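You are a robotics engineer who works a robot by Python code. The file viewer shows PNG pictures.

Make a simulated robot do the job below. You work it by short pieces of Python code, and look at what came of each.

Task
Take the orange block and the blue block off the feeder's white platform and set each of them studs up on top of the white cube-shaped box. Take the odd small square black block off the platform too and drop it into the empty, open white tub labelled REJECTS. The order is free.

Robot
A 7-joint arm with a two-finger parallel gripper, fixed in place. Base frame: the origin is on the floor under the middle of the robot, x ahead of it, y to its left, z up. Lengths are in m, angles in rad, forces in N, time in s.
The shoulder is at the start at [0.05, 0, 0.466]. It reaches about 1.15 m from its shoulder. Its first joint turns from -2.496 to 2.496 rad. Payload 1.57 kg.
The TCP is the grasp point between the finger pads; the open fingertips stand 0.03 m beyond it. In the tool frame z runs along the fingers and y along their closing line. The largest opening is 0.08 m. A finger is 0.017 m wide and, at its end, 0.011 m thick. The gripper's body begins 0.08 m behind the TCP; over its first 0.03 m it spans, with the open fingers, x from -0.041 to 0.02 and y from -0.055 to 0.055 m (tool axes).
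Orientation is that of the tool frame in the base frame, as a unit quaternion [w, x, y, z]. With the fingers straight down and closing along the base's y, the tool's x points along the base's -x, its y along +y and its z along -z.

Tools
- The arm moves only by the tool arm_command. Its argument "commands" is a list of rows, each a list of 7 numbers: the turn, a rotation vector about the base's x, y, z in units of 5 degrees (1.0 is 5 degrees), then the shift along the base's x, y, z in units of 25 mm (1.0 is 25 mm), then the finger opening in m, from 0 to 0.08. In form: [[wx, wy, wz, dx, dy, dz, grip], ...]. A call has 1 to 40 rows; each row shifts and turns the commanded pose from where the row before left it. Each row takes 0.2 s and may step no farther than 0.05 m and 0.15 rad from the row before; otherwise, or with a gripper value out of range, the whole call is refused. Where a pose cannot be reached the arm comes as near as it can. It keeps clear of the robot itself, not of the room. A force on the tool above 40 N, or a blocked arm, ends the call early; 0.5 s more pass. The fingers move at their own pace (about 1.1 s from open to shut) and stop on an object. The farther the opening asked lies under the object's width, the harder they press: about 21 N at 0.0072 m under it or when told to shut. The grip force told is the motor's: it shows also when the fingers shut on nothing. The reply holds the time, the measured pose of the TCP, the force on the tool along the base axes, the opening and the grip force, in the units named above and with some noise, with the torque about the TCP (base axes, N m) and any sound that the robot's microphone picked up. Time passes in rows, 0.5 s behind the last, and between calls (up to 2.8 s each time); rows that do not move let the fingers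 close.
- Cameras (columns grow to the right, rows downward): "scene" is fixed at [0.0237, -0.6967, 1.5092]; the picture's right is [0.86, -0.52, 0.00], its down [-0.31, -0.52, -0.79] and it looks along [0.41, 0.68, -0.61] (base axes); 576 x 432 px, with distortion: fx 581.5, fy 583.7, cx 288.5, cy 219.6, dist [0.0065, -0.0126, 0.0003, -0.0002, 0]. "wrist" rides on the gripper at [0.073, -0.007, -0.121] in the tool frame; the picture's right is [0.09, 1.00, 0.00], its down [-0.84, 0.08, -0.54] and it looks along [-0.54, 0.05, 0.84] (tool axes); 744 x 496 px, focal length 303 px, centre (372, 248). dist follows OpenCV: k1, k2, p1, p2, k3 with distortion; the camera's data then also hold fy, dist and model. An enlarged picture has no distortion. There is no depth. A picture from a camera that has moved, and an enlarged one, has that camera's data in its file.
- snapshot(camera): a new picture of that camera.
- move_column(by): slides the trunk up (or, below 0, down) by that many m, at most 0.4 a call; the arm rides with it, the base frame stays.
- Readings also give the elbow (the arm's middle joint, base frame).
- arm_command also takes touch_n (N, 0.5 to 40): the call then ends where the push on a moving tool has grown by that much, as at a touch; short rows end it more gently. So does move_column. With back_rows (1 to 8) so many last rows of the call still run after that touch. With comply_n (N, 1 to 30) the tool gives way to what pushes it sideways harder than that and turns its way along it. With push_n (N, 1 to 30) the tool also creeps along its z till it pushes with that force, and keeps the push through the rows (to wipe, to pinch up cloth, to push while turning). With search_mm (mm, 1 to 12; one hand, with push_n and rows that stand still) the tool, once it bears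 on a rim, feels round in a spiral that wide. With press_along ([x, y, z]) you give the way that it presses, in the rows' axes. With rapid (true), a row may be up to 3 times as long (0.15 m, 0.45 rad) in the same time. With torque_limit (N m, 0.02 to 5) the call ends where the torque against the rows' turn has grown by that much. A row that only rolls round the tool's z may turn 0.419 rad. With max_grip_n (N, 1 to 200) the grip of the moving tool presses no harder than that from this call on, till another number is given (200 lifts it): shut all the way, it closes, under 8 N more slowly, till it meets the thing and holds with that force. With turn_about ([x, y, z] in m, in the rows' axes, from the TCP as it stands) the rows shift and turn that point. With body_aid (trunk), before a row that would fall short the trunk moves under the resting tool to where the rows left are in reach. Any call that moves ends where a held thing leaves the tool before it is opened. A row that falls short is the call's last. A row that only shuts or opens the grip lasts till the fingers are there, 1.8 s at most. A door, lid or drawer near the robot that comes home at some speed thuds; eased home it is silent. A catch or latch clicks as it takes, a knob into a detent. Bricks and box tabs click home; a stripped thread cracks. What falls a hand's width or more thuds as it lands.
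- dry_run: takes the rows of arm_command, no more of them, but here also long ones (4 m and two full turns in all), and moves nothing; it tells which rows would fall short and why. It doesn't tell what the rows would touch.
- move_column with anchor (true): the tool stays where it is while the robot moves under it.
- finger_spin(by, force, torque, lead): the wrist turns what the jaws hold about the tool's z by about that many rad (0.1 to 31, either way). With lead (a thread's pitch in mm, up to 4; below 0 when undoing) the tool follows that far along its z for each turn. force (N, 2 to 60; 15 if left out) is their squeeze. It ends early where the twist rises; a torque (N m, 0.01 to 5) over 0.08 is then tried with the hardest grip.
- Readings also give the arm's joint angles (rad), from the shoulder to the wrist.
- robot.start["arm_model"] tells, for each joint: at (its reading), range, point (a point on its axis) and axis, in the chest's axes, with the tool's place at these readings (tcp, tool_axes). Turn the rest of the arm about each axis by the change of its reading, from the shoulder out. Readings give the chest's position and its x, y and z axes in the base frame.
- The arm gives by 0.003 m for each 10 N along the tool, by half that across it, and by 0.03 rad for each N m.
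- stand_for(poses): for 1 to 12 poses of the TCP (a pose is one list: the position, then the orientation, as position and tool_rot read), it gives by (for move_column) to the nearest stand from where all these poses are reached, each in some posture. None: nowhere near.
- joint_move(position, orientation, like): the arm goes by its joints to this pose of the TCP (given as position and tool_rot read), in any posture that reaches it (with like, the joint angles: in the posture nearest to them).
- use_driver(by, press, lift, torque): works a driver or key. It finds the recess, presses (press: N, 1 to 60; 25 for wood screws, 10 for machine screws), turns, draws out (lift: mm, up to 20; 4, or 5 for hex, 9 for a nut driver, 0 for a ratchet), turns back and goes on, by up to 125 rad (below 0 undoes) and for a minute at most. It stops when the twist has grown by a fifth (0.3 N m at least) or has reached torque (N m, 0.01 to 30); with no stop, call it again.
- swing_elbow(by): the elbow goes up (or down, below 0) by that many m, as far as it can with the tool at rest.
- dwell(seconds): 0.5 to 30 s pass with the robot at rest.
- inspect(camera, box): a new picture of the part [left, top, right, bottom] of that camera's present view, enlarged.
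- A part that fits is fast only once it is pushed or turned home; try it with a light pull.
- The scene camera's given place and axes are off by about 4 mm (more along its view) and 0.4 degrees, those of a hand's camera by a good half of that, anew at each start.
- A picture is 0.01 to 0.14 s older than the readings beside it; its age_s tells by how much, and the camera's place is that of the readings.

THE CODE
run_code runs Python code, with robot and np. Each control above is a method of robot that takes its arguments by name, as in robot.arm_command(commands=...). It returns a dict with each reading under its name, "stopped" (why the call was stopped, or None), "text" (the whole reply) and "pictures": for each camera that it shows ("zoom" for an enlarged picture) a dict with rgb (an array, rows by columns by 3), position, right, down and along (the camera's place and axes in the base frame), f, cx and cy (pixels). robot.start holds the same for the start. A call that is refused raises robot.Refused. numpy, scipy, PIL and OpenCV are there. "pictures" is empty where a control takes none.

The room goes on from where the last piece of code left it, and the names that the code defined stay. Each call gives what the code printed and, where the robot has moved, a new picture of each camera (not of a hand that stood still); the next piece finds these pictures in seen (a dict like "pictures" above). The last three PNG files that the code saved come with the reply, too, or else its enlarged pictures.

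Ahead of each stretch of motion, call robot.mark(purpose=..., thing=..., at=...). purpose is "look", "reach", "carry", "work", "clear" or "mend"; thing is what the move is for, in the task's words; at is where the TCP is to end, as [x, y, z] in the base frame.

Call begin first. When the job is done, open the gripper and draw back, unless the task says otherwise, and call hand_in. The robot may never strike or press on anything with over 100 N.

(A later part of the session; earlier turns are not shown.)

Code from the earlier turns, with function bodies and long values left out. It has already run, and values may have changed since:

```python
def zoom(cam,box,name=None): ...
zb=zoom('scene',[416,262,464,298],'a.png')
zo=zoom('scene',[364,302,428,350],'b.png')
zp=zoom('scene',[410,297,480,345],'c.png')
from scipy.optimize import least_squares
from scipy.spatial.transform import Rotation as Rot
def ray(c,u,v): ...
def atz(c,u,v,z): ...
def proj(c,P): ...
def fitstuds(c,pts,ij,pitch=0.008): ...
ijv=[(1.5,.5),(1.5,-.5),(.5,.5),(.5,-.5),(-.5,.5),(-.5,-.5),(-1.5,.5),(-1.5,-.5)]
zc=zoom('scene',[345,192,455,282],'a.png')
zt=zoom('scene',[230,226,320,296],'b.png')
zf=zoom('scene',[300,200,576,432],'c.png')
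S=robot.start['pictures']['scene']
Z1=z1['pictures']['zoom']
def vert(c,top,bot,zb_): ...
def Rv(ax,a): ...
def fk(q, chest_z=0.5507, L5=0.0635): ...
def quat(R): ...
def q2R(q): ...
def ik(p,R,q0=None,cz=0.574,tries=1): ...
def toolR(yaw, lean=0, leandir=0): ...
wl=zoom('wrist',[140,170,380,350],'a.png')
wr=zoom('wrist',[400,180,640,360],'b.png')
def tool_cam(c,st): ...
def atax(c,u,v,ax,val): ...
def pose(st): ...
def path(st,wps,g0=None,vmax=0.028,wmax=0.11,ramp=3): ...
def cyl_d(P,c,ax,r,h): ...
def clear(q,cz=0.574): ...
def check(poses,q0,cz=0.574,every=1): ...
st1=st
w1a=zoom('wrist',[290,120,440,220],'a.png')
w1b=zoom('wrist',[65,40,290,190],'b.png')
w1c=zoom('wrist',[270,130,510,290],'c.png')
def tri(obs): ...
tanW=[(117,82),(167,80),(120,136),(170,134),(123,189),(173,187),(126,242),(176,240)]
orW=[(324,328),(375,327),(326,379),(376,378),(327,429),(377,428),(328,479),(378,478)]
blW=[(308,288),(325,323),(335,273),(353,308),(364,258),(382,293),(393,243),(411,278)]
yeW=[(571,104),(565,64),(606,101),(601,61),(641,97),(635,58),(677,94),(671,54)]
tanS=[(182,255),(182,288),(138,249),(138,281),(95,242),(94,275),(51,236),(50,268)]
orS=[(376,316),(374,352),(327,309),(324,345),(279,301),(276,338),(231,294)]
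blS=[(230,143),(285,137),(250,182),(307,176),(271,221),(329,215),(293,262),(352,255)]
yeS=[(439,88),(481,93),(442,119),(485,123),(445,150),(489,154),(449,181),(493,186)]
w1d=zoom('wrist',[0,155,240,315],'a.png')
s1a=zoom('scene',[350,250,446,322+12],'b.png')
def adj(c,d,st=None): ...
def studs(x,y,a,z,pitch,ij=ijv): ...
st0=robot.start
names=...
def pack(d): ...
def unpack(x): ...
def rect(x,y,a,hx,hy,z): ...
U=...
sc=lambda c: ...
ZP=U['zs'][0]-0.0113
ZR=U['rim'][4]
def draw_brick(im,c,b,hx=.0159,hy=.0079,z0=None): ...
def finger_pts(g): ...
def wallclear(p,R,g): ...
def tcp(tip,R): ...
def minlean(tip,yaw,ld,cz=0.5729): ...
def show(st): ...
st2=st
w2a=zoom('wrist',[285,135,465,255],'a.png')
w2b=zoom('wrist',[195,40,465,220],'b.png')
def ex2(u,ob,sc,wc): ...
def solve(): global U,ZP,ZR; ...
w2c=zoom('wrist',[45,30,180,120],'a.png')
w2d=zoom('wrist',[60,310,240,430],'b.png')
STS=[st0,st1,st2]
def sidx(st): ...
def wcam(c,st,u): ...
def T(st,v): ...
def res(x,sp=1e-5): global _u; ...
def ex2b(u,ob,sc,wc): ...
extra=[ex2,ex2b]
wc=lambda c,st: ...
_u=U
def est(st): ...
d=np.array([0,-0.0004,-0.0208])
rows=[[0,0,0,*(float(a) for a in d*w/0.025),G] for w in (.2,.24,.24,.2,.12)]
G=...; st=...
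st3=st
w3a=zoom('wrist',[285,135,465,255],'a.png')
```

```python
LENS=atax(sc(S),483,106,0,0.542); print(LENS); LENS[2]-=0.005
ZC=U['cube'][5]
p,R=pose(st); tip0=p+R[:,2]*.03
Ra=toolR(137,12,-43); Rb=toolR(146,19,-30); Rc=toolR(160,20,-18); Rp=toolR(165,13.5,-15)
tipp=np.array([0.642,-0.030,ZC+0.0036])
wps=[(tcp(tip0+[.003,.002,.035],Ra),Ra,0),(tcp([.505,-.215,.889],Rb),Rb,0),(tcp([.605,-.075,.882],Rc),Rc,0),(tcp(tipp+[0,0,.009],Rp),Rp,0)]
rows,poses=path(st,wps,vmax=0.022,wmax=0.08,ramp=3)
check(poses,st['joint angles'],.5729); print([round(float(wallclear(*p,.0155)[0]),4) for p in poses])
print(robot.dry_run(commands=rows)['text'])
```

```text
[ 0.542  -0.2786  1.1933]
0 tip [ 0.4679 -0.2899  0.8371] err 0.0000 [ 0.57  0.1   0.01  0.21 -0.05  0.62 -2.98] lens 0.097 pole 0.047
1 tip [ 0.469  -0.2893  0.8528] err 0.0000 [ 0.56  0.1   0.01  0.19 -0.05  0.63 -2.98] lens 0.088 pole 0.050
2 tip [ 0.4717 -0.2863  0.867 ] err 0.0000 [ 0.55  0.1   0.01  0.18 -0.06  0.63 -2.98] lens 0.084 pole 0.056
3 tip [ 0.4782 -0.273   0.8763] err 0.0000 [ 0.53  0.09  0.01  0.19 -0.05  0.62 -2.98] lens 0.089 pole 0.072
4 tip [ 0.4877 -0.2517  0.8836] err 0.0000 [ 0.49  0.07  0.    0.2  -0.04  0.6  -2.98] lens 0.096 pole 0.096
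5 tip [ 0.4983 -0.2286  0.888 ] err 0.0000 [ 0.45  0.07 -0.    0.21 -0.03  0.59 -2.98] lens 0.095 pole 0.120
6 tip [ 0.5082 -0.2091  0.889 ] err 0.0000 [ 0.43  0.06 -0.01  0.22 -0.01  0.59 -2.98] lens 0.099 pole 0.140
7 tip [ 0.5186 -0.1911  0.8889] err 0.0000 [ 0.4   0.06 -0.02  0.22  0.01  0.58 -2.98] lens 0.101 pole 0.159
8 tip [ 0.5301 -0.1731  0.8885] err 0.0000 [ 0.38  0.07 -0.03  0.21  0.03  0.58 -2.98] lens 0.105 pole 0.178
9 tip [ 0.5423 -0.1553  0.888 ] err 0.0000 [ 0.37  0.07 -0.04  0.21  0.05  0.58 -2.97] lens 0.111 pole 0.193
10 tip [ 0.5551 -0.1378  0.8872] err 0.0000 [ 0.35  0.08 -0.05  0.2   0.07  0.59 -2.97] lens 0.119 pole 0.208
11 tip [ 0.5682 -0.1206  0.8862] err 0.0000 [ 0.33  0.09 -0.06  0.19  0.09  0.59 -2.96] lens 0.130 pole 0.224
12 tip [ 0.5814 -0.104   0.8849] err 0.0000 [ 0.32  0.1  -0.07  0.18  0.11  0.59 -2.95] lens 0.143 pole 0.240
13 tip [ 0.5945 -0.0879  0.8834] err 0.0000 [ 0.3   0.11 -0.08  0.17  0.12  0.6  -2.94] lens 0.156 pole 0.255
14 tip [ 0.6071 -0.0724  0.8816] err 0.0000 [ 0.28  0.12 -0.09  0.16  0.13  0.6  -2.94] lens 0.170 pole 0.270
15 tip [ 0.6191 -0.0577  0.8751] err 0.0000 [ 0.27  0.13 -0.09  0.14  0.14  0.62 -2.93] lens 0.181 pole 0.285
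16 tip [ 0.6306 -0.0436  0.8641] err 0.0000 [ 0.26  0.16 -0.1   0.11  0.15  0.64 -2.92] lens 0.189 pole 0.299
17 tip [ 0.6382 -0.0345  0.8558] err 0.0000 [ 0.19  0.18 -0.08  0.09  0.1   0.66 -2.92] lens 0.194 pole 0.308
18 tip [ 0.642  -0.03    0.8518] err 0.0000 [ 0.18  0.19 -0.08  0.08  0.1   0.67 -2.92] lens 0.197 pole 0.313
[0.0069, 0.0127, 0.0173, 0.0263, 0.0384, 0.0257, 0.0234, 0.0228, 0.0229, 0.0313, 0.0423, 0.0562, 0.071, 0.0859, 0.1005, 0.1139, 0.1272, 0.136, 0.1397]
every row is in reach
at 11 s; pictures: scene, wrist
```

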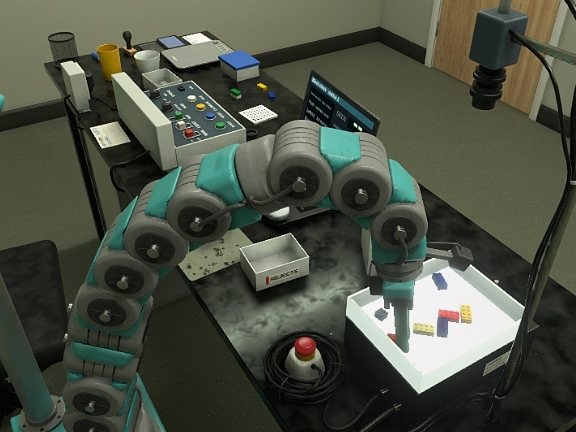

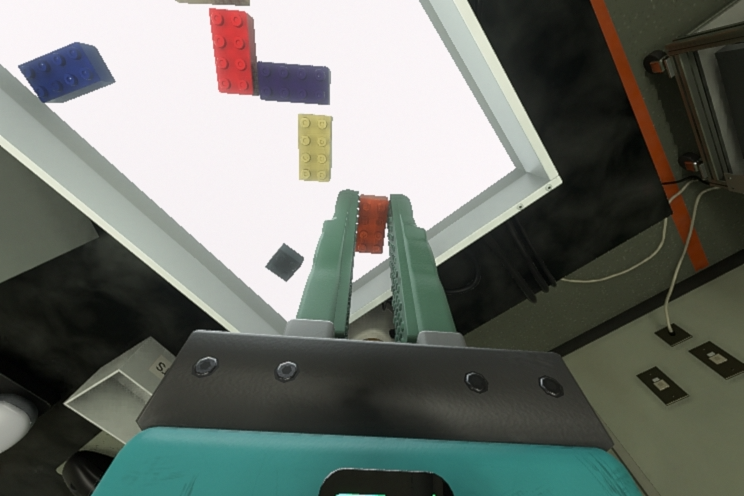

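```python
Ra=toolR(136,12,-43); Rb=toolR(142,19,-32); Rc=toolR(157,20,-20); Rp=toolR(162,13.5,-18)
robot.mark(purpose='carry',thing='orange block',at=[float(a) for a in tcp(tipp,Rp)])
wps=[(tcp(tip0+[.003,.002,.035],Ra),Ra,0),(tcp([.505,-.215,.889],Rb),Rb,0),(tcp([.61,-.07,.882],Rc),Rc,0),(tcp(tipp+[0,0,.009],Rp),Rp,0)]
rows,poses=path(st,wps,vmax=0.022,wmax=0.08,ramp=3)
dr=robot.dry_run(commands=rows)['text']; print(dr)
if 'every row' in dr:
    st=robot.arm_command(commands=rows); show(st); st4=st
    w4a=zoom('wrist',[180,60,510,280],'a.png')
    s4a=zoom('scene',[352,180,432,240],'b.png')
    w4b=zoom('wrist',[285,145,465,265],'c.png')
```

```text
every row is in reach
stopped None | tcp [ 0.6388 -0.0272  0.8816] tip [ 0.6456 -0.0292  0.8524] z [ 0.2269 -0.0655 -0.9717] y [-0.3038 -0.9527 -0.0067] | F [-0.7, 0.0, -0.4] gap 0.0153 grip 12.7 q [0.239, 0.195, -0.099, 0.066, 0.143, 0.679, -2.861] cz 0.5736
at 16 s; pictures: scene, wrist, a.png, b.png, c.png
```

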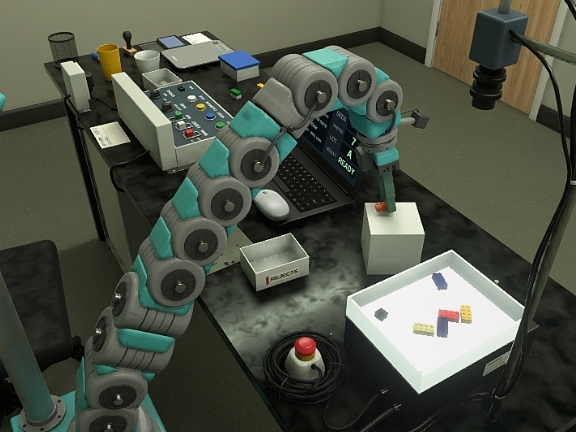

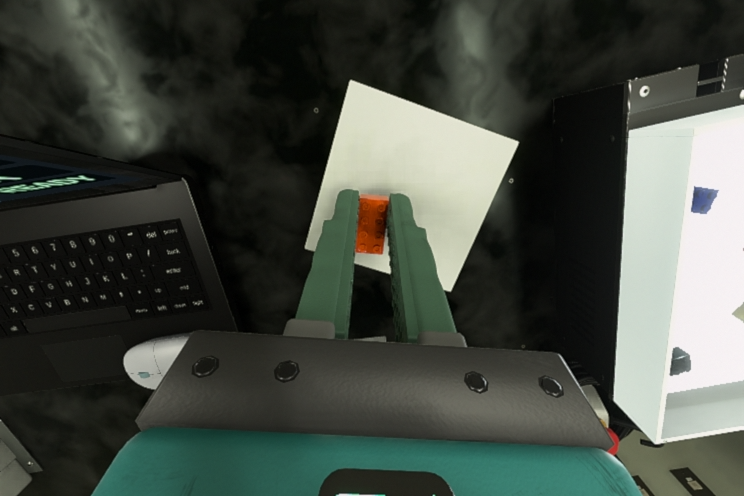

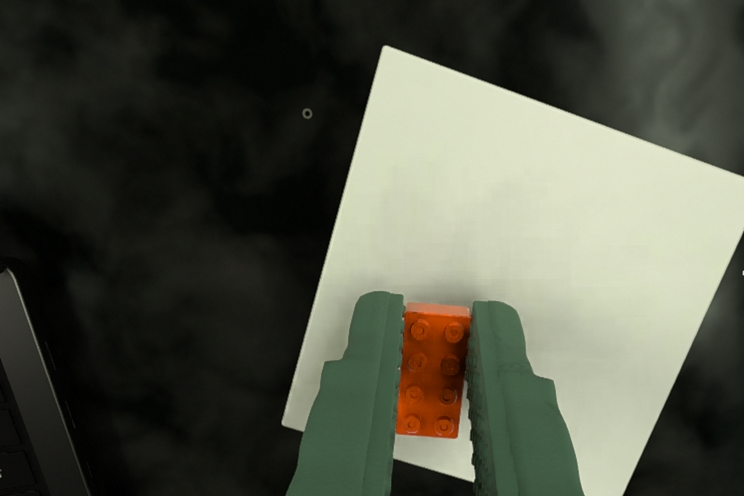

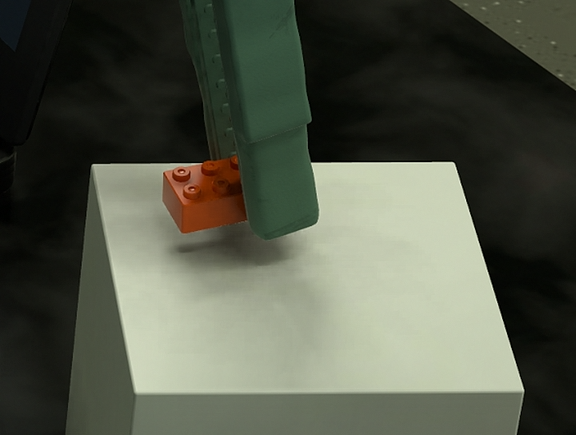

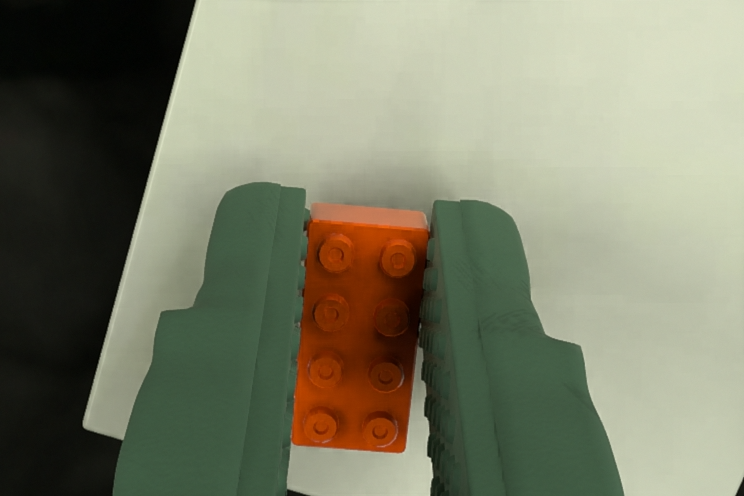

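```python
W4=seen['wrist']
def addst(s):
    STS.append(s); i=len(STS)-1; names['p%d'%i]=np.zeros(6); U['p%d'%i]=np.zeros(6)
addst(st3); addst(st4)
def ex3(u,ob,sc,wc):
    zs,pt=u['zs'][0],u['pitch'][0]
    ob(wc(w3a,st3),studs(*u['tan'],zs,pt)[2:],[(84,22),(153,28),(84,93),(152,99),(85,160),(151,165)])
    cx,cy,ca,h,z0,z1_=u['cube']; Ct=rect(cx,cy,ca,h,h,z1_)
    ob(wc(w4a,st4),Ct[2:],[(384,44),(281,424)],1.5)
    ob(wc(W4,st4),Ct[1:2],[(518.5,142)],1.5)
extra=[ex2,ex2b,ex3]; solve(); _u=U
ZC=U['cube'][5]
# brick in the tool frame from the grasp, then in the present pose
def tpose(s):
    o=T(s,[0,0,0])[0]; return o,(T(s,np.eye(3))-o).T
p3,R3=tpose(st3); p4,R4=tpose(st4)
Bt=(rect(*U['orange'],.0159,.0079,ZP)-p3)@R3
print('tip over platform at grasp',(p3+R3[:,2]*.03)[2]-ZP)
B=p4+Bt@R4.T; print(B, B[:,2]-ZC)
ca=U['cube'][2]; E=np.array([[np.cos(ca),np.sin(ca)],[-np.sin(ca),np.cos(ca)]]); print((B[:,:2]-U['cube'][:2])@E.T)
```

```text
cost 98.20841206580812 310
  ds [-0.0005 -0.0023 -0.0022 -0.0013  0.0036  0.0053] [0.0018 0.0019 0.0022 0.0021 0.0018 0.0021]
  dw [-0.0022 -0.001  -0.0023  0.0036  0.0001 -0.0017] [0.0006 0.0004 0.0011 0.0024 0.0025 0.0022]
  zs [0.8376] [0.0012]
  pitch [0.008] [0.]
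  tan [ 0.5098 -0.2854 -0.7457] [0.0006 0.0006 0.0041]
  orange [ 0.4607 -0.2821 -0.7542] [0.0006 0.0006 0.0043]
  blue [ 0.6036 -0.2187  1.2067] [0.0007 0.0006 0.0055]
  yel [ 0.588  -0.2955  0.8738] [0.0007 0.0006 0.0064]
  black [ 0.4732 -0.2277  0.1939] [0.0006 0.0006 0.0246]
  fin [0.0008 0.0305 0.0077] [0.0002 0.0009 0.0002]
  rim [ 0.4323  0.6486 -0.3658 -0.1921  0.8626] [0.0007 0.0012 0.0008 0.001  0.0016]
  cube [ 0.6422 -0.0492 -0.5327  0.0494  0.74    0.8383] [0.0008 0.0008 0.0036 0.0002 0.0016 0.0014]
  tub [ 0.429   0.0363 -0.0964  0.0545  0.0392  0.7845] [0.0009 0.0011 0.0047 0.0003 0.0003 0.0016]
  p0 [-0.  0. -0. -0. -0.  0.] [0.001 0.001 0.001 0.003 0.003 0.003]
  p1 [ 0.0007 -0.0005 -0.0005 -0.0003 -0.     -0.0004] [0.0006 0.0006 0.0006 0.0023 0.0023 0.0018]
  p2 [-0.0001  0.0009  0.0004  0.0012 -0.0025 -0.0006] [0.0005 0.0005 0.0006 0.0022 0.0023 0.0018]
  p3 [-0.0007  0.0003  0.0005  0.0002  0.0001  0.    ] [0.0005 0.0006 0.0008 0.003  0.003  0.0028]
  p4 [ 0.0002 -0.0006 -0.0002 -0.0002 -0.     -0.0005] [0.0008 0.0008 0.0008 0.0029 0.003  0.0027]
tip over platform at grasp 0.002951824195958963
[[ 0.6198 -0.0285  0.8472]
 [ 0.65   -0.0381  0.8497]
 [ 0.6548 -0.023   0.8498]
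 [ 0.6245 -0.0135  0.8473]] [0.0088 0.0114 0.0115 0.0089]
[[-0.0298  0.0064]
 [ 0.0011  0.0136]
 [-0.0025  0.029 ]
 [-0.0334  0.0218]]
at 16 s; pictures: none, as the robot has not moved
```

```python
p,R=pose(st); tip=p+R[:,2]*.03
Rp=toolR(162,12.6,-18)
wps=[(tcp(tip+[-.002,0.0005,-.0118],Rp),Rp,0)]
rows,poses=path(st,wps,vmax=0.0025,wmax=0.05,ramp=1)
dr=robot.dry_run(commands=rows)['text']; print(dr,len(rows))
if 'every row' in dr:
    st=robot.arm_command(commands=rows,touch_n=2.5); show(st); st5=st
    s5a=zoom('scene',[364,195,412,231],'a.png')
    w5b=zoom('wrist',[285,145,465,265],'b.png')
```

```text
every row is in reach 5
stopped stopped in row 5: the force on the tool changed by as much as was asked; the commanded pose now lies on the row's line, as far along as the tool got | tcp [ 0.6352 -0.0258  0.8715] tip [ 0.6414 -0.0279  0.8422] z [ 0.2081 -0.0711 -0.9755] y [-0.3084 -0.9513  0.0035] | F [0.9, 0.1, -0.9] gap 0.0153 grip 13.0 q [0.237, 0.188, -0.105, 0.082, 0.143, 0.67, -2.859] cz 0.5736
at 17 s; pictures: scene, wrist, a.png, b.png
```

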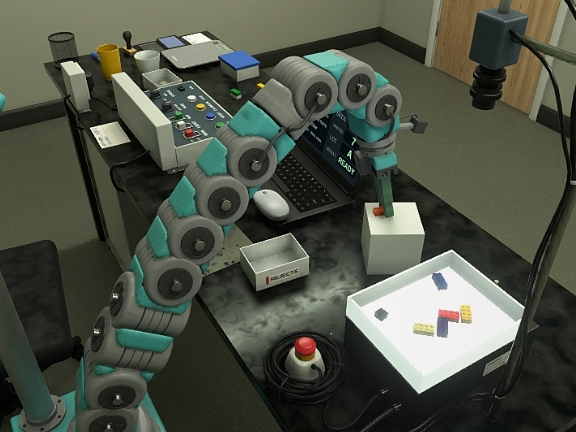

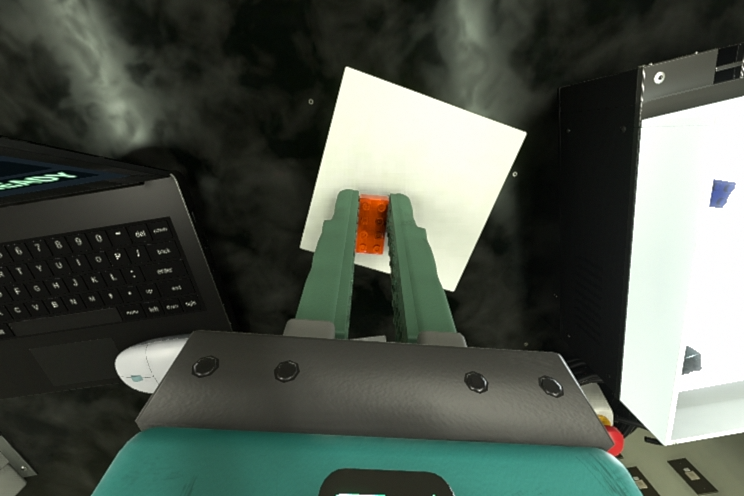

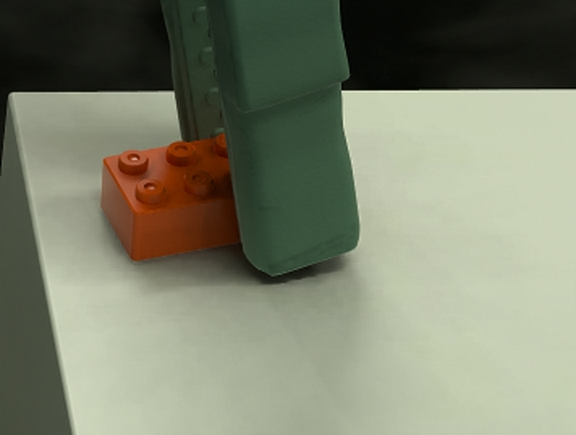

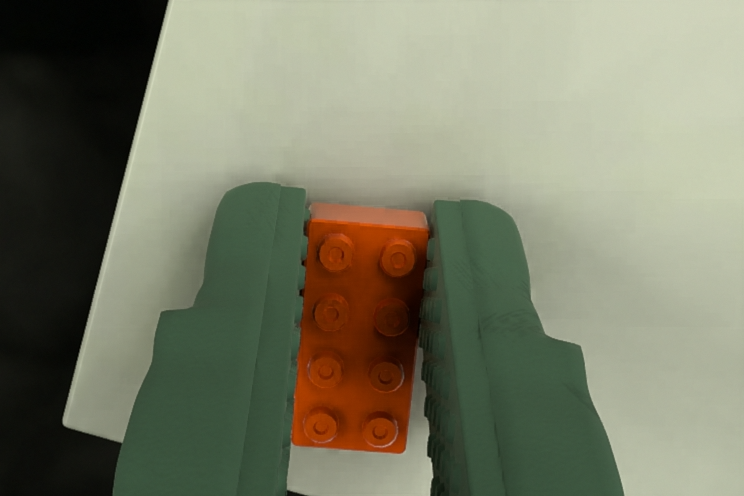

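```python
ab=U['blue'][2]; ub=np.array([np.cos(ab),np.sin(ab),0]); vb=np.array([np.sin(ab),-np.cos(ab),0]); cb=np.array([*U['blue'][:2],0])
def blueR(rad,tang,a=None):
    a=np.degrees(ab) if a is None else a
    return Rv([np.sin(np.radians(a-90)),-np.cos(np.radians(a-90)),0],np.radians(rad))@toolR(a,tang,a)
for tang in (-10,0,5,10,15,20,25):
    for rad in np.arange(0,20,.5):
        R=blueR(rad,tang); tip=cb-ub*0.003+[0,0,ZP+.005]
        q,e=ik(tcp(tip,R),R,[.38,.2,0,.08,0,.66,-1.58],.5736)
        if e<2e-4: print(tang,rad,q.round(2),clear(q),wallclear(tcp(tip,R),R,.023)); break
```

```text
-10 10.0 [ 0.38  0.2  -0.06  0.08 -0.1   0.68 -1.55] (np.float64(0.0820828654135739), np.float64(0.10119680098102854)) (np.float64(-0.0002594483638301004), np.float64(0.8257198872928551))
0 10.0 [ 0.38  0.2   0.    0.08  0.    0.68 -1.59] (np.float64(0.04751002283917019), np.float64(0.07699952622132056)) (np.float64(0.0057827019897204734), np.float64(0.8271734729019891))
5 10.0 [ 0.4   0.21  0.02  0.08  0.08  0.68 -1.6 ] (np.float64(0.046469806726405175), np.float64(0.06427389290952348)) (np.float64(0.008588469068812637), np.float64(0.826443903866981))
10 10.0 [ 0.53  0.21 -0.01  0.08  0.24  0.68 -1.61] (np.float64(0.04744245381681164), np.float64(0.05008205475779146)) (np.float64(0.00961613848461293), np.float64(0.8257198872928551))
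15 10.0 [ 0.59  0.21 -0.01  0.08  0.36  0.68 -1.62] (np.float64(0.04591843226959991), np.float64(0.03684174525633959)) (np.float64(0.009721350588525884), np.float64(0.8250069333829135))
20 10.0 [ 0.6   0.21  0.01  0.09  0.42  0.68 -1.64] (np.float64(0.042169204312228495), np.float64(0.024760549851893646)) (np.float64(0.009885988140531349), np.float64(0.8243104681469047))
25 10.0 [ 0.62  0.22  0.02  0.09  0.49  0.68 -1.65] (np.float64(0.04881871588069034), np.float64(0.013633253724092208)) (np.float64(0.010108798149447706), np.float64(0.8236357921058115))
at 17 s; pictures: none, as the robot has not moved
```

```python
p,R=pose(st); tip=p+R[:,2]*.03
tipb=cb-ub*0.002+[0,0,ZP+.005]
Ra=toolR(160,16.5,-17); Rb=toolR(108,21,-17); Rc=blueR(19.5,0,74); Rd=blueR(14.5,0)
wps_b=[(tcp(tip+[-.002,0,.022],Ra),Ra,.025),(tcp([.615,-.135,.889],Rb),Rb,.025),(tcp([tipb[0]-.002,tipb[1]+.006,.884],Rc),Rc,.025),(tcp(tipb+[0,0,.02],Rd),Rd,.025)]
rows,poses=path(st,wps_b,g0=.025,vmax=0.02,wmax=0.115,ramp=3)
check(poses,st['joint angles'],.5736); print([round(float(wallclear(*p,.025)[0]),4) for p in poses])
print(np.abs(np.linalg.norm(np.array(rows)[:,:3],axis=1)).max()*np.radians(5))
print(robot.dry_run(commands=rows)['text'])
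```

```text
0 tip [ 0.6409 -0.0278  0.8501] err 0.0000 [ 0.24  0.18 -0.11  0.09  0.15  0.66 -2.85] lens 0.204 pole 0.317
1 tip [ 0.6397 -0.0279  0.8633] err 0.0000 [ 0.25  0.17 -0.11  0.09  0.15  0.65 -2.83] lens 0.204 pole 0.316
2 tip [ 0.637  -0.0306  0.8698] err 0.0000 [ 0.26  0.16 -0.11  0.11  0.16  0.64 -2.78] lens 0.204 pole 0.314
3 tip [ 0.6341 -0.0385  0.8751] err 0.0000 [ 0.27  0.15 -0.11  0.12  0.15  0.62 -2.72] lens 0.198 pole 0.306
4 tip [ 0.6311 -0.0506  0.8795] err 0.0000 [ 0.28  0.14 -0.11  0.13  0.15  0.62 -2.63] lens 0.188 pole 0.294
5 tip [ 0.6279 -0.0657  0.883 ] err 0.0000 [ 0.29  0.14 -0.1   0.13  0.14  0.61 -2.54] lens 0.175 pole 0.279
6 tip [ 0.6248 -0.0827  0.8857] err 0.0000 [ 0.31  0.13 -0.09  0.14  0.14  0.61 -2.44] lens 0.160 pole 0.253
7 tip [ 0.6216 -0.1004  0.8875] err 0.0000 [ 0.33  0.13 -0.08  0.14  0.13  0.6  -2.33] lens 0.142 pole 0.227
8 tip [ 0.6184 -0.1177  0.8886] err 0.0000 [ 0.35  0.13 -0.07  0.14  0.12  0.61 -2.23] lens 0.125 pole 0.202
9 tip [ 0.6153 -0.1334  0.889 ] err 0.0000 [ 0.36  0.14 -0.06  0.13  0.12  0.61 -2.14] lens 0.109 pole 0.180
10 tip [ 0.6121 -0.1492  0.8888] err 0.0000 [ 0.38  0.14 -0.05  0.13  0.11  0.61 -2.04] lens 0.094 pole 0.159
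11 tip [ 0.6086 -0.1672  0.8884] err 0.0000 [ 0.4   0.14 -0.04  0.13  0.11  0.62 -1.95] lens 0.076 pole 0.136
12 tip [ 0.6053 -0.1852  0.8876] err 0.0000 [ 0.42  0.15 -0.03  0.12  0.11  0.62 -1.86] lens 0.061 pole 0.114
13 tip [ 0.6027 -0.201   0.8864] err 0.0000 [ 0.43  0.15 -0.03  0.12  0.1   0.62 -1.77] lens 0.051 pole 0.098
14 tip [ 0.6011 -0.2122  0.8847] err 0.0000 [ 0.44  0.16 -0.02  0.11  0.09  0.63 -1.69] lens 0.047 pole 0.087
15 tip [ 0.6011 -0.2179  0.8759] err 0.0000 [ 0.45  0.17 -0.03  0.1   0.08  0.64 -1.63] lens 0.048 pole 0.083
16 tip [ 0.6022 -0.22    0.8597] err 0.0000 [ 0.45  0.18 -0.03  0.1   0.08  0.64 -1.6 ] lens 0.053 pole 0.081
17 tip [ 0.6029 -0.2205  0.8513] err 0.0000 [ 0.46  0.18 -0.03  0.1   0.07  0.65 -1.58] lens 0.052 pole 0.081
[0.1376, 0.1383, 0.1359, 0.1286, 0.1176, 0.1041, 0.0892, 0.0741, 0.0598, 0.0473, 0.0354, 0.0235, 0.0173, 0.0154, 0.0141, 0.0088, 0.0073, 0.0068]
0.1366202504951858
every row is in reach
at 17 s; pictures: scene, wrist
```

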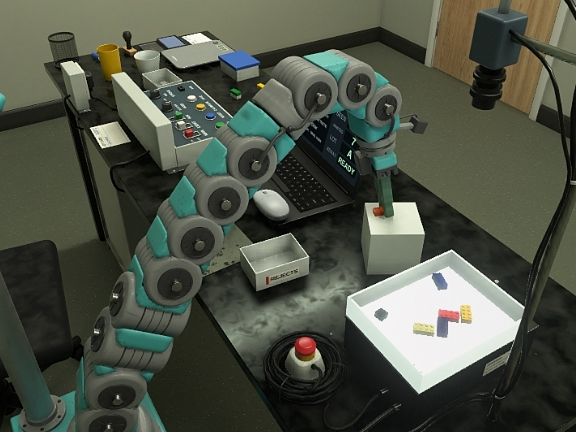

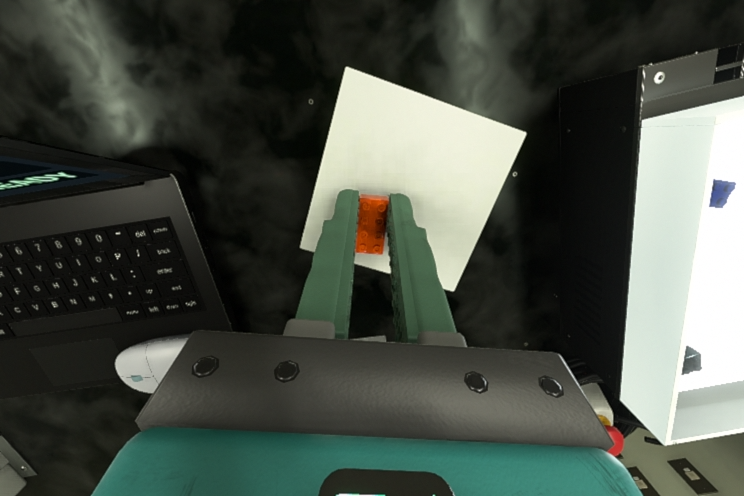

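```python
zl=zoom('scene',[448,0,576,112],'a.png')
zl0=zoom('scene',[400,0,576,200])
print('pole',atz(sc(zf),411,410,U['cube'][4]))
for z in (1.22,1.24,1.26,1.28): print(z,atz(sc(zl0),445,88,z),atz(sc(zl0),570,127,z))
print(zl['f'],zl['cx'],zl['cy'])
```

```text
pole [ 0.5458 -0.417   0.74  ]
1.22 [ 0.6837 -0.2003  1.22  ] [ 0.6971 -0.2805  1.22  ]
1.24 [ 0.6377 -0.2351  1.24  ] [ 0.6501 -0.3097  1.24  ]
1.26 [ 0.5917 -0.2699  1.26  ] [ 0.6032 -0.3389  1.26  ]
1.28 [ 0.5456 -0.3046  1.28  ] [ 0.5562 -0.368   1.28  ]
2266.1 -559.4 852.6
at 17 s; pictures: a.png
```

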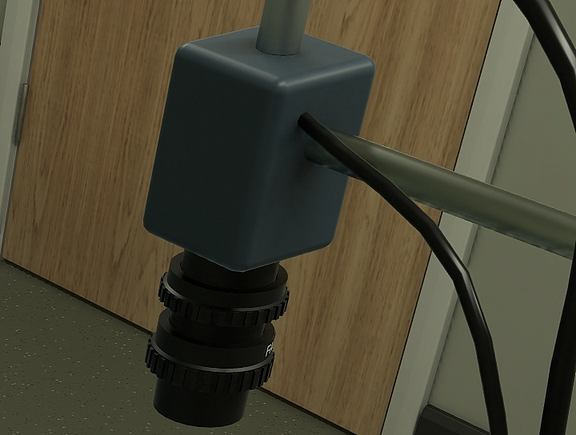

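```python
robot.mark(purpose='clear',thing='orange block',at=[float(a) for a in wps_b[0][0]])
st=robot.arm_command(commands=[[0,0,0,0,0,0,0.025]]); G=0.025; show(st)
if st['finger_gap']>0.021:
    robot.mark(purpose='reach',thing='blue block',at=[float(a) for a in tcp(tipb,blueR(11,0))])
    rows,poses=path(st,wps_b,vmax=0.02,wmax=0.115,ramp=3)
    st=robot.arm_command(commands=rows); show(st); st6=st
    w6a=zoom('wrist',[285,135,465,255],'a.png')
    s6a=zoom('scene',[405,245,477,299],'b.png')
    s6b=zoom('scene',[352,190,432,250],'c.png')
```

```text
stopped None | tcp [ 0.6355 -0.026   0.8716] tip [ 0.6417 -0.0281  0.8423] z [ 0.2081 -0.0711 -0.9755] y [-0.3084 -0.9513  0.0035] | F [0.6, -0.1, 0.3] gap 0.0255 grip 0.0 q [0.239, 0.19, -0.105, 0.08, 0.141, 0.672, -2.859] cz 0.5736
stopped None | tcp [ 0.5948 -0.2159  0.8792] tip [ 0.6019 -0.2186  0.8502] z [ 0.2358 -0.0907 -0.9676] y [-0.9036  0.346  -0.2526] | F [0.4, -1.8, -0.5] gap 0.0255 grip 0.1 q [0.408, 0.175, -0.012, 0.108, 0.031, 0.642, -1.583] cz 0.5736
at 23 s; pictures: scene, wrist, a.png, b.png, c.png
```

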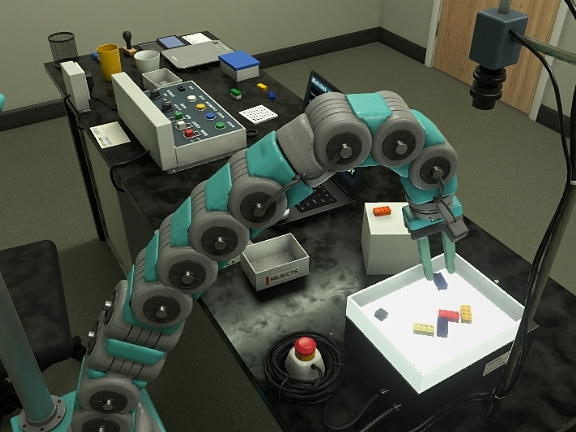

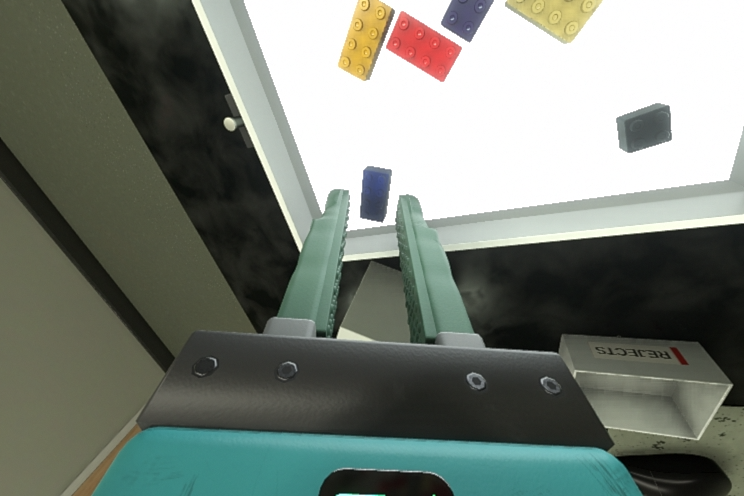

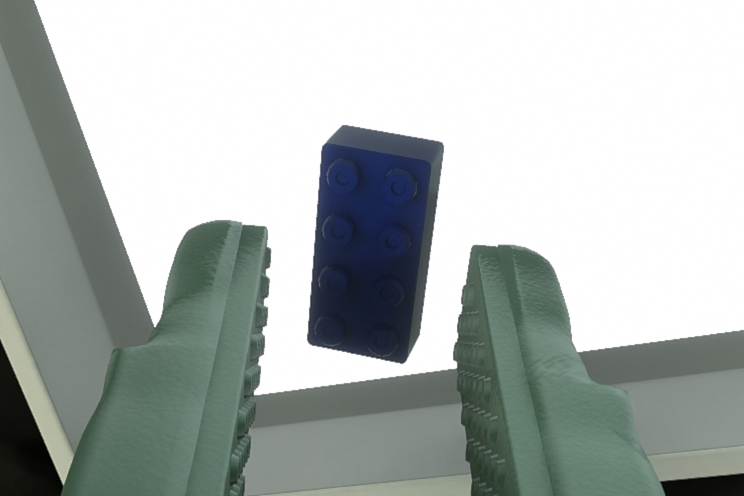

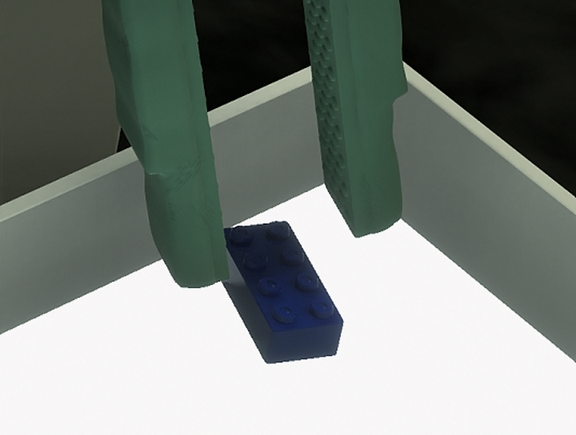

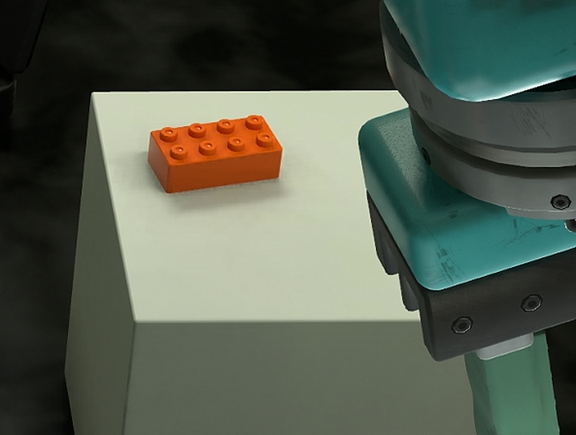

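```python
addst(st6)
def ex6(u,ob,sc,wc):
    zs,pt=u['zs'][0],u['pitch'][0]
    ob(wc(w6a,st6),studs(*u['blue'],zs,pt),[(383,339),(328,328),(388,291),(332,280),(394,240),(336,229),(399,186),(341,176)],1.5)
    e,tz,hw=u['fin']
    ob(wc(w6a,st6),T(st6,[[hw,-.01275-e,tz],[hw,.01275+e,tz]]),[(267,227),(472,245)],2)
    ob(sc(s6a),T(st6,[[hw,-.01275-e,tz],[hw,.01275+e,tz]]),[(356,237),(229,279)],3)
extra=[ex2,ex2b,ex3,ex6]; solve(); _u=U; ZC=U['cube'][5]
ab=U['blue'][2]; ub=np.array([np.cos(ab),np.sin(ab),0]); vb=np.array([np.sin(ab),-np.cos(ab),0]); cb=np.array([*U['blue'][:2],0])
p6,R6=tpose(st6); t6=p6+R6[:,2]*.03
print('tip rel brick: along %.4f across %.4f up %.4f'%((t6-cb)@ub,(t6-cb)@vb,t6[2]-ZP), wallclear(p6,R6,.0255))
Rg=blueR(10.8,0)
tipb=cb-ub*0.0015+vb*0.001+[0,0,ZP+.0048]
wps=[(tcp(tipb,Rg),Rg,.0222)]
rows,poses=path((p6,R6),wps,g0=.0222,vmax=0.004,wmax=0.05,ramp=1)
check(poses,st['joint angles'],.5736)
for p,R in poses:
    e=np.array([p+R@[0,y,.0305] for y in(.0231,.0111,-.0111)])-cb-[0,0,ZP]
    print(np.round(wallclear(p,R,.0222)[0],4),'across',e@vb,'up',e[:,2])
print(robot.dry_run(commands=rows)['text'])
```

```text
cost 114.48747975013771 340
  ds [-0.0005 -0.0025 -0.002  -0.0011  0.0033  0.0051] [0.0018 0.0019 0.0022 0.0021 0.0018 0.0021]
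  dw [-0.002  -0.001  -0.0025  0.0034 -0.0001 -0.0016] [0.0005 0.0004 0.001  0.0024 0.0025 0.0022]
  zs [0.8378] [0.0011]
  pitch [0.008] [0.]
  tan [ 0.5103 -0.2854 -0.7459] [0.0005 0.0005 0.0041]
  orange [ 0.4611 -0.2821 -0.7544] [0.0005 0.0005 0.0043]
  blue [ 0.6041 -0.2187  1.2068] [0.0006 0.0006 0.0048]
  yel [ 0.5885 -0.2956  0.8736] [0.0006 0.0005 0.0064]
  black [ 0.4736 -0.2277  0.1939] [0.0005 0.0006 0.0246]
  fin [0.0008 0.0305 0.0077] [0.0001 0.0009 0.0002]
  rim [ 0.4327  0.6491 -0.3658 -0.1921  0.8628] [0.0007 0.0012 0.0007 0.0009 0.0015]
  cube [ 0.6426 -0.0493 -0.5328  0.0494  0.7404  0.8388] [0.0008 0.0008 0.0035 0.0002 0.0015 0.0013]
  tub [ 0.4294  0.0363 -0.0964  0.0545  0.0392  0.7848] [0.0008 0.0011 0.0047 0.0003 0.0003 0.0014]
  p0 [-0. -0.  0. -0.  0. -0.] [0.001 0.001 0.001 0.003 0.003 0.003]
  p1 [ 0.0011 -0.0004 -0.0005 -0.0002 -0.0003 -0.0004] [0.0005 0.0005 0.0006 0.0023 0.0023 0.0018]
  p2 [ 0.0002  0.0009  0.0004  0.0013 -0.0029 -0.0006] [0.0005 0.0005 0.0006 0.0022 0.0023 0.0018]
  p3 [-0.0004  0.0004  0.0005  0.0002  0.      0.    ] [0.0005 0.0005 0.0008 0.003  0.003  0.0028]
  p4 [ 0.0005 -0.0006 -0.0002 -0.0002 -0.0002 -0.0005] [0.0008 0.0008 0.0008 0.0029 0.003  0.0027]
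  p5 [-0.0013 -0.0001 -0.0001  0.0005  0.0006 -0.    ] [0.0006 0.0006 0.0007 0.0029 0.003  0.0029]
tip rel brick: along -0.0013 across -0.0033 up 0.0236 (np.float64(0.004696788988714517), np.float64(0.843818826017598))
0 tip [ 0.6014 -0.219   0.8463] err 0.0000 [ 0.41  0.18 -0.01  0.11  0.03  0.65 -1.58] lens 0.054 pole 0.082
1 tip [ 0.6022 -0.2194  0.8425] err 0.0000 [ 0.41  0.18 -0.01  0.1   0.03  0.65 -1.58] lens 0.052 pole 0.081
2 tip [ 0.603  -0.2197  0.8388] err 0.0000 [ 0.41  0.19 -0.01  0.1   0.03  0.66 -1.58] lens 0.051 pole 0.080
3 tip [ 0.6037 -0.2201  0.835 ] err 0.0000 [ 0.41  0.19 -0.01  0.09  0.03  0.66 -1.58] lens 0.051 pole 0.079
4 tip [ 0.6045 -0.2204  0.8313] err 0.0000 [ 0.41  0.2  -0.01  0.09  0.03  0.67 -1.58] lens 0.050 pole 0.079
0.0055 across [-0.0248 -0.0131  0.0084] up [0.0138 0.0167 0.022 ]
0.0046 across [-0.024  -0.0123  0.0093] up [0.0103 0.0131 0.0181]
0.0042 across [-0.0232 -0.0115  0.0102] up [0.0069 0.0094 0.0142]
0.0044 across [-0.0224 -0.0106  0.0111] up [0.0034 0.0058 0.0103]
0.0046 across [-0.0216 -0.0098  0.012 ] up [-0.      0.0022  0.0064]
every row is in reach
at 23 s; pictures: scene, wrist
```

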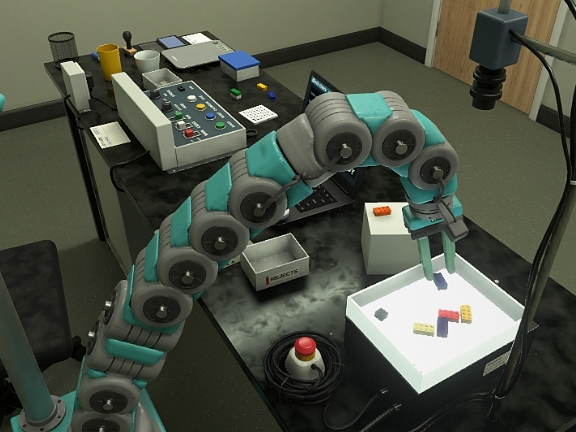

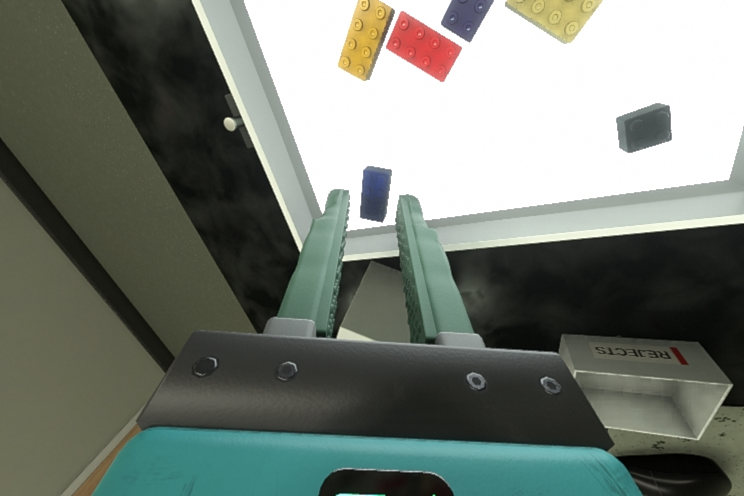

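```python
tipb=cb-ub*0.003+vb*0.0005+[0,0,ZP+.0042]
rows,poses=path((p6,R6),[(tcp(tipb,Rg),Rg,.0224)],g0=.0224,vmax=0.004,wmax=0.05,ramp=1)
st=robot.arm_command(commands=rows,touch_n=3); G=.0224; show(st); st7=st
w7a=zoom('wrist',[285,135,465,255],'a.png')
s7a=zoom('scene',[413,258,469,300],'b.png')
```

```text
stopped None | tcp [ 0.5986 -0.2215  0.8613] tip [ 0.604  -0.2234  0.8319] z [ 0.1799 -0.0648 -0.9816] y [-0.9165  0.3515 -0.1911] | F [-0.9, 0.1, 1.5] gap 0.0224 grip 0.3 q [0.41, 0.197, -0.009, 0.087, 0.028, 0.667, -1.588] cz 0.5737
at 25 s; pictures: scene, wrist, a.png, b.png
```

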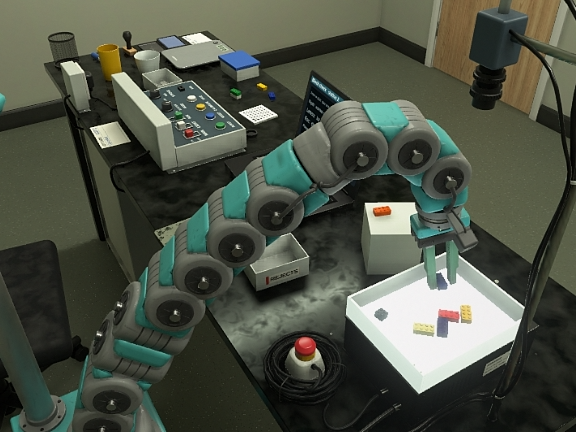

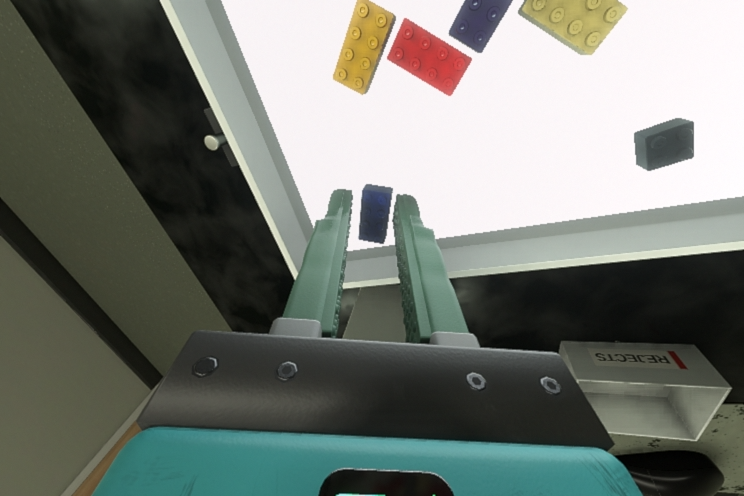

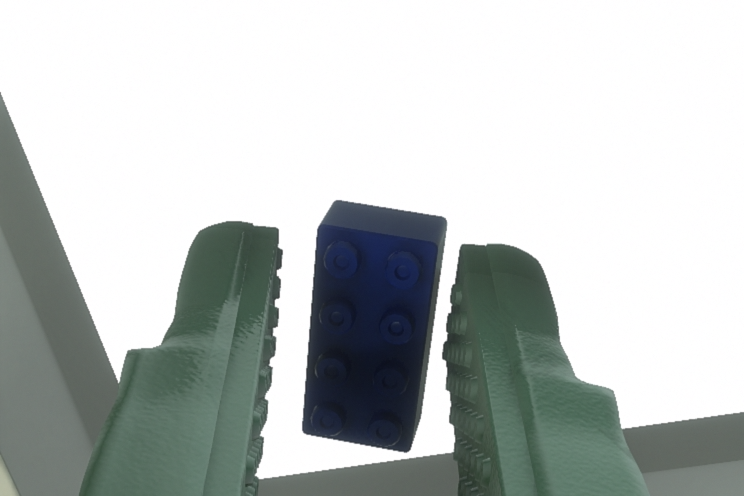

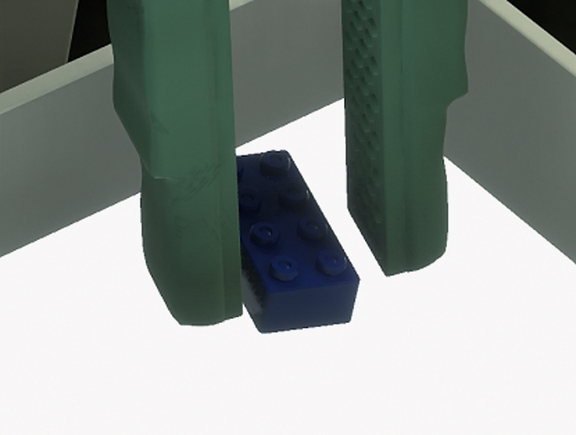

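```python
addst(st7)
def ex7(u,ob,sc,wc):
    zs,pt=u['zs'][0],u['pitch'][0]
    ob(wc(w7a,st7),studs(*u['blue'],zs,pt),[(384,430),(327,420),(390,380),(331,369),(396,327),(336,316),(402,271),(341,260)],1.5)
    e,tz,hw=u['fin']
    ob(wc(w7a,st7),T(st7,[[hw,-.0112-e,tz],[hw,.0112+e,tz]]),[(278,228),(460,244)],2)
    ob(sc(s7a),T(st7,[[hw,-.0112-e,tz],[hw,.0112+e,tz]]),[(386,276),(242,315)],3)
extra=[ex2,ex2b,ex3,ex6,ex7]; solve(); _u=U
e=T(st7,[[0,y,U['fin'][1]] for y in(.0222,.0112,-.0112)])-[*U['blue'][:2],ZP]
print('across',e@vb,'up',e[:,2])
if e[2,2]<0.0072:
    st=robot.arm_command(commands=[[0,0,0,0,0,0,0.0]],max_grip_n=10); G=0.0; show(st); st8=st
    w8a=zoom('wrist',[285,135,465,255],'a.png')
    s8a=zoom('scene',[413,258,469,300],'b.png')
```

```text
cost 153.01667787191553 370
  ds [-0.0006 -0.003  -0.0021 -0.0003  0.0033  0.0049] [0.0018 0.0019 0.0022 0.0021 0.0018 0.0021]
  dw [-0.0019 -0.0007 -0.0029  0.004  -0.0004 -0.001 ] [0.0005 0.0004 0.001  0.0024 0.0024 0.0021]
  zs [0.838] [0.001]
  pitch [0.008] [0.]
  tan [ 0.5103 -0.2854 -0.7463] [0.0005 0.0005 0.0041]
  orange [ 0.4611 -0.2821 -0.7548] [0.0005 0.0005 0.0043]
  blue [ 0.6042 -0.2187  1.2066] [0.0005 0.0005 0.0043]
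  yel [ 0.5885 -0.2956  0.8731] [0.0005 0.0005 0.0064]
  black [ 0.4737 -0.2277  0.1932] [0.0005 0.0005 0.0246]
  fin [0.0009 0.0304 0.0078] [0.0001 0.0009 0.0002]
  rim [ 0.4327  0.6492 -0.3658 -0.1921  0.863 ] [0.0007 0.0011 0.0007 0.0009 0.0015]
  cube [ 0.6427 -0.0493 -0.5331  0.0494  0.7408  0.8392] [0.0007 0.0008 0.0035 0.0002 0.0014 0.0013]
  tub [ 0.4295  0.0365 -0.0967  0.0546  0.0393  0.7852] [0.0008 0.0011 0.0047 0.0003 0.0003 0.0014]
  p0 [-0. -0.  0.  0.  0.  0.] [0.001 0.001 0.001 0.003 0.003 0.003]
  p1 [ 0.0012 -0.0004 -0.0007 -0.0003 -0.0001 -0.0004] [0.0005 0.0005 0.0006 0.0023 0.0023 0.0018]
  p2 [ 0.0003  0.0011  0.0002  0.0012 -0.0027 -0.0007] [0.0005 0.0005 0.0005 0.0022 0.0023 0.0018]
  p3 [-0.0003  0.0005  0.0004  0.0002  0.0001  0.0001] [0.0005 0.0005 0.0008 0.003  0.003  0.0028]
  p4 [ 0.0006 -0.0005 -0.0002 -0.0002 -0.0002 -0.0004] [0.0008 0.0008 0.0008 0.0029 0.003  0.0027]
  p5 [-0.001  -0.0002 -0.0001  0.0003  0.0004 -0.0001] [0.0005 0.0005 0.0007 0.0029 0.003  0.0028]
  p6 [-0.0008 -0.0003  0.0005 -0.     -0.0003  0.0004] [0.0005 0.0005 0.0007 0.003  0.003  0.0028]
across [-0.0209 -0.0101  0.0119] up [0.001  0.0031 0.0074]
at 25 s; pictures: none, as the robot has not moved
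```

```python
d=-vb*0.0004+[0,0,-0.0022]
rows=[[0,0,0,*(float(a) for a in d/3/0.025),0.019] for _ in range(3)]
st=robot.arm_command(commands=rows,touch_n=3); show(st)
st=robot.arm_command(commands=[[0,0,0,0,0,0,0.0]],max_grip_n=10); G=0.0; show(st); st8=st
w8a=zoom('wrist',[285,135,465,255],'a.png')
s8a=zoom('scene',[413,258,469,300],'b.png')
```

```text
stopped stopped in row 3: the force on the tool changed by as much as was asked; the commanded pose now lies on the row's line, as far along as the tool got | tcp [ 0.5982 -0.2206  0.8608] tip [ 0.6035 -0.2225  0.8313] z [ 0.1772 -0.0643 -0.9821] y [-0.917   0.3516 -0.1884] | F [-0.5, -0.7, 2.1] gap 0.0186 grip 0.1 q [0.41, 0.199, -0.01, 0.086, 0.028, 0.668, -1.588] cz 0.5726
stopped None | tcp [ 0.5985 -0.2204  0.8608] tip [ 0.6037 -0.2223  0.8313] z [ 0.1728 -0.0649 -0.9828] y [-0.9177  0.3517 -0.1846] | F [-1.3, 0.1, 1.8] gap 0.0162 grip 9.9 q [0.41, 0.202, -0.01, 0.082, 0.028, 0.672, -1.588] cz 0.5727
at 27 s; pictures: scene, wrist, a.png, b.png
```

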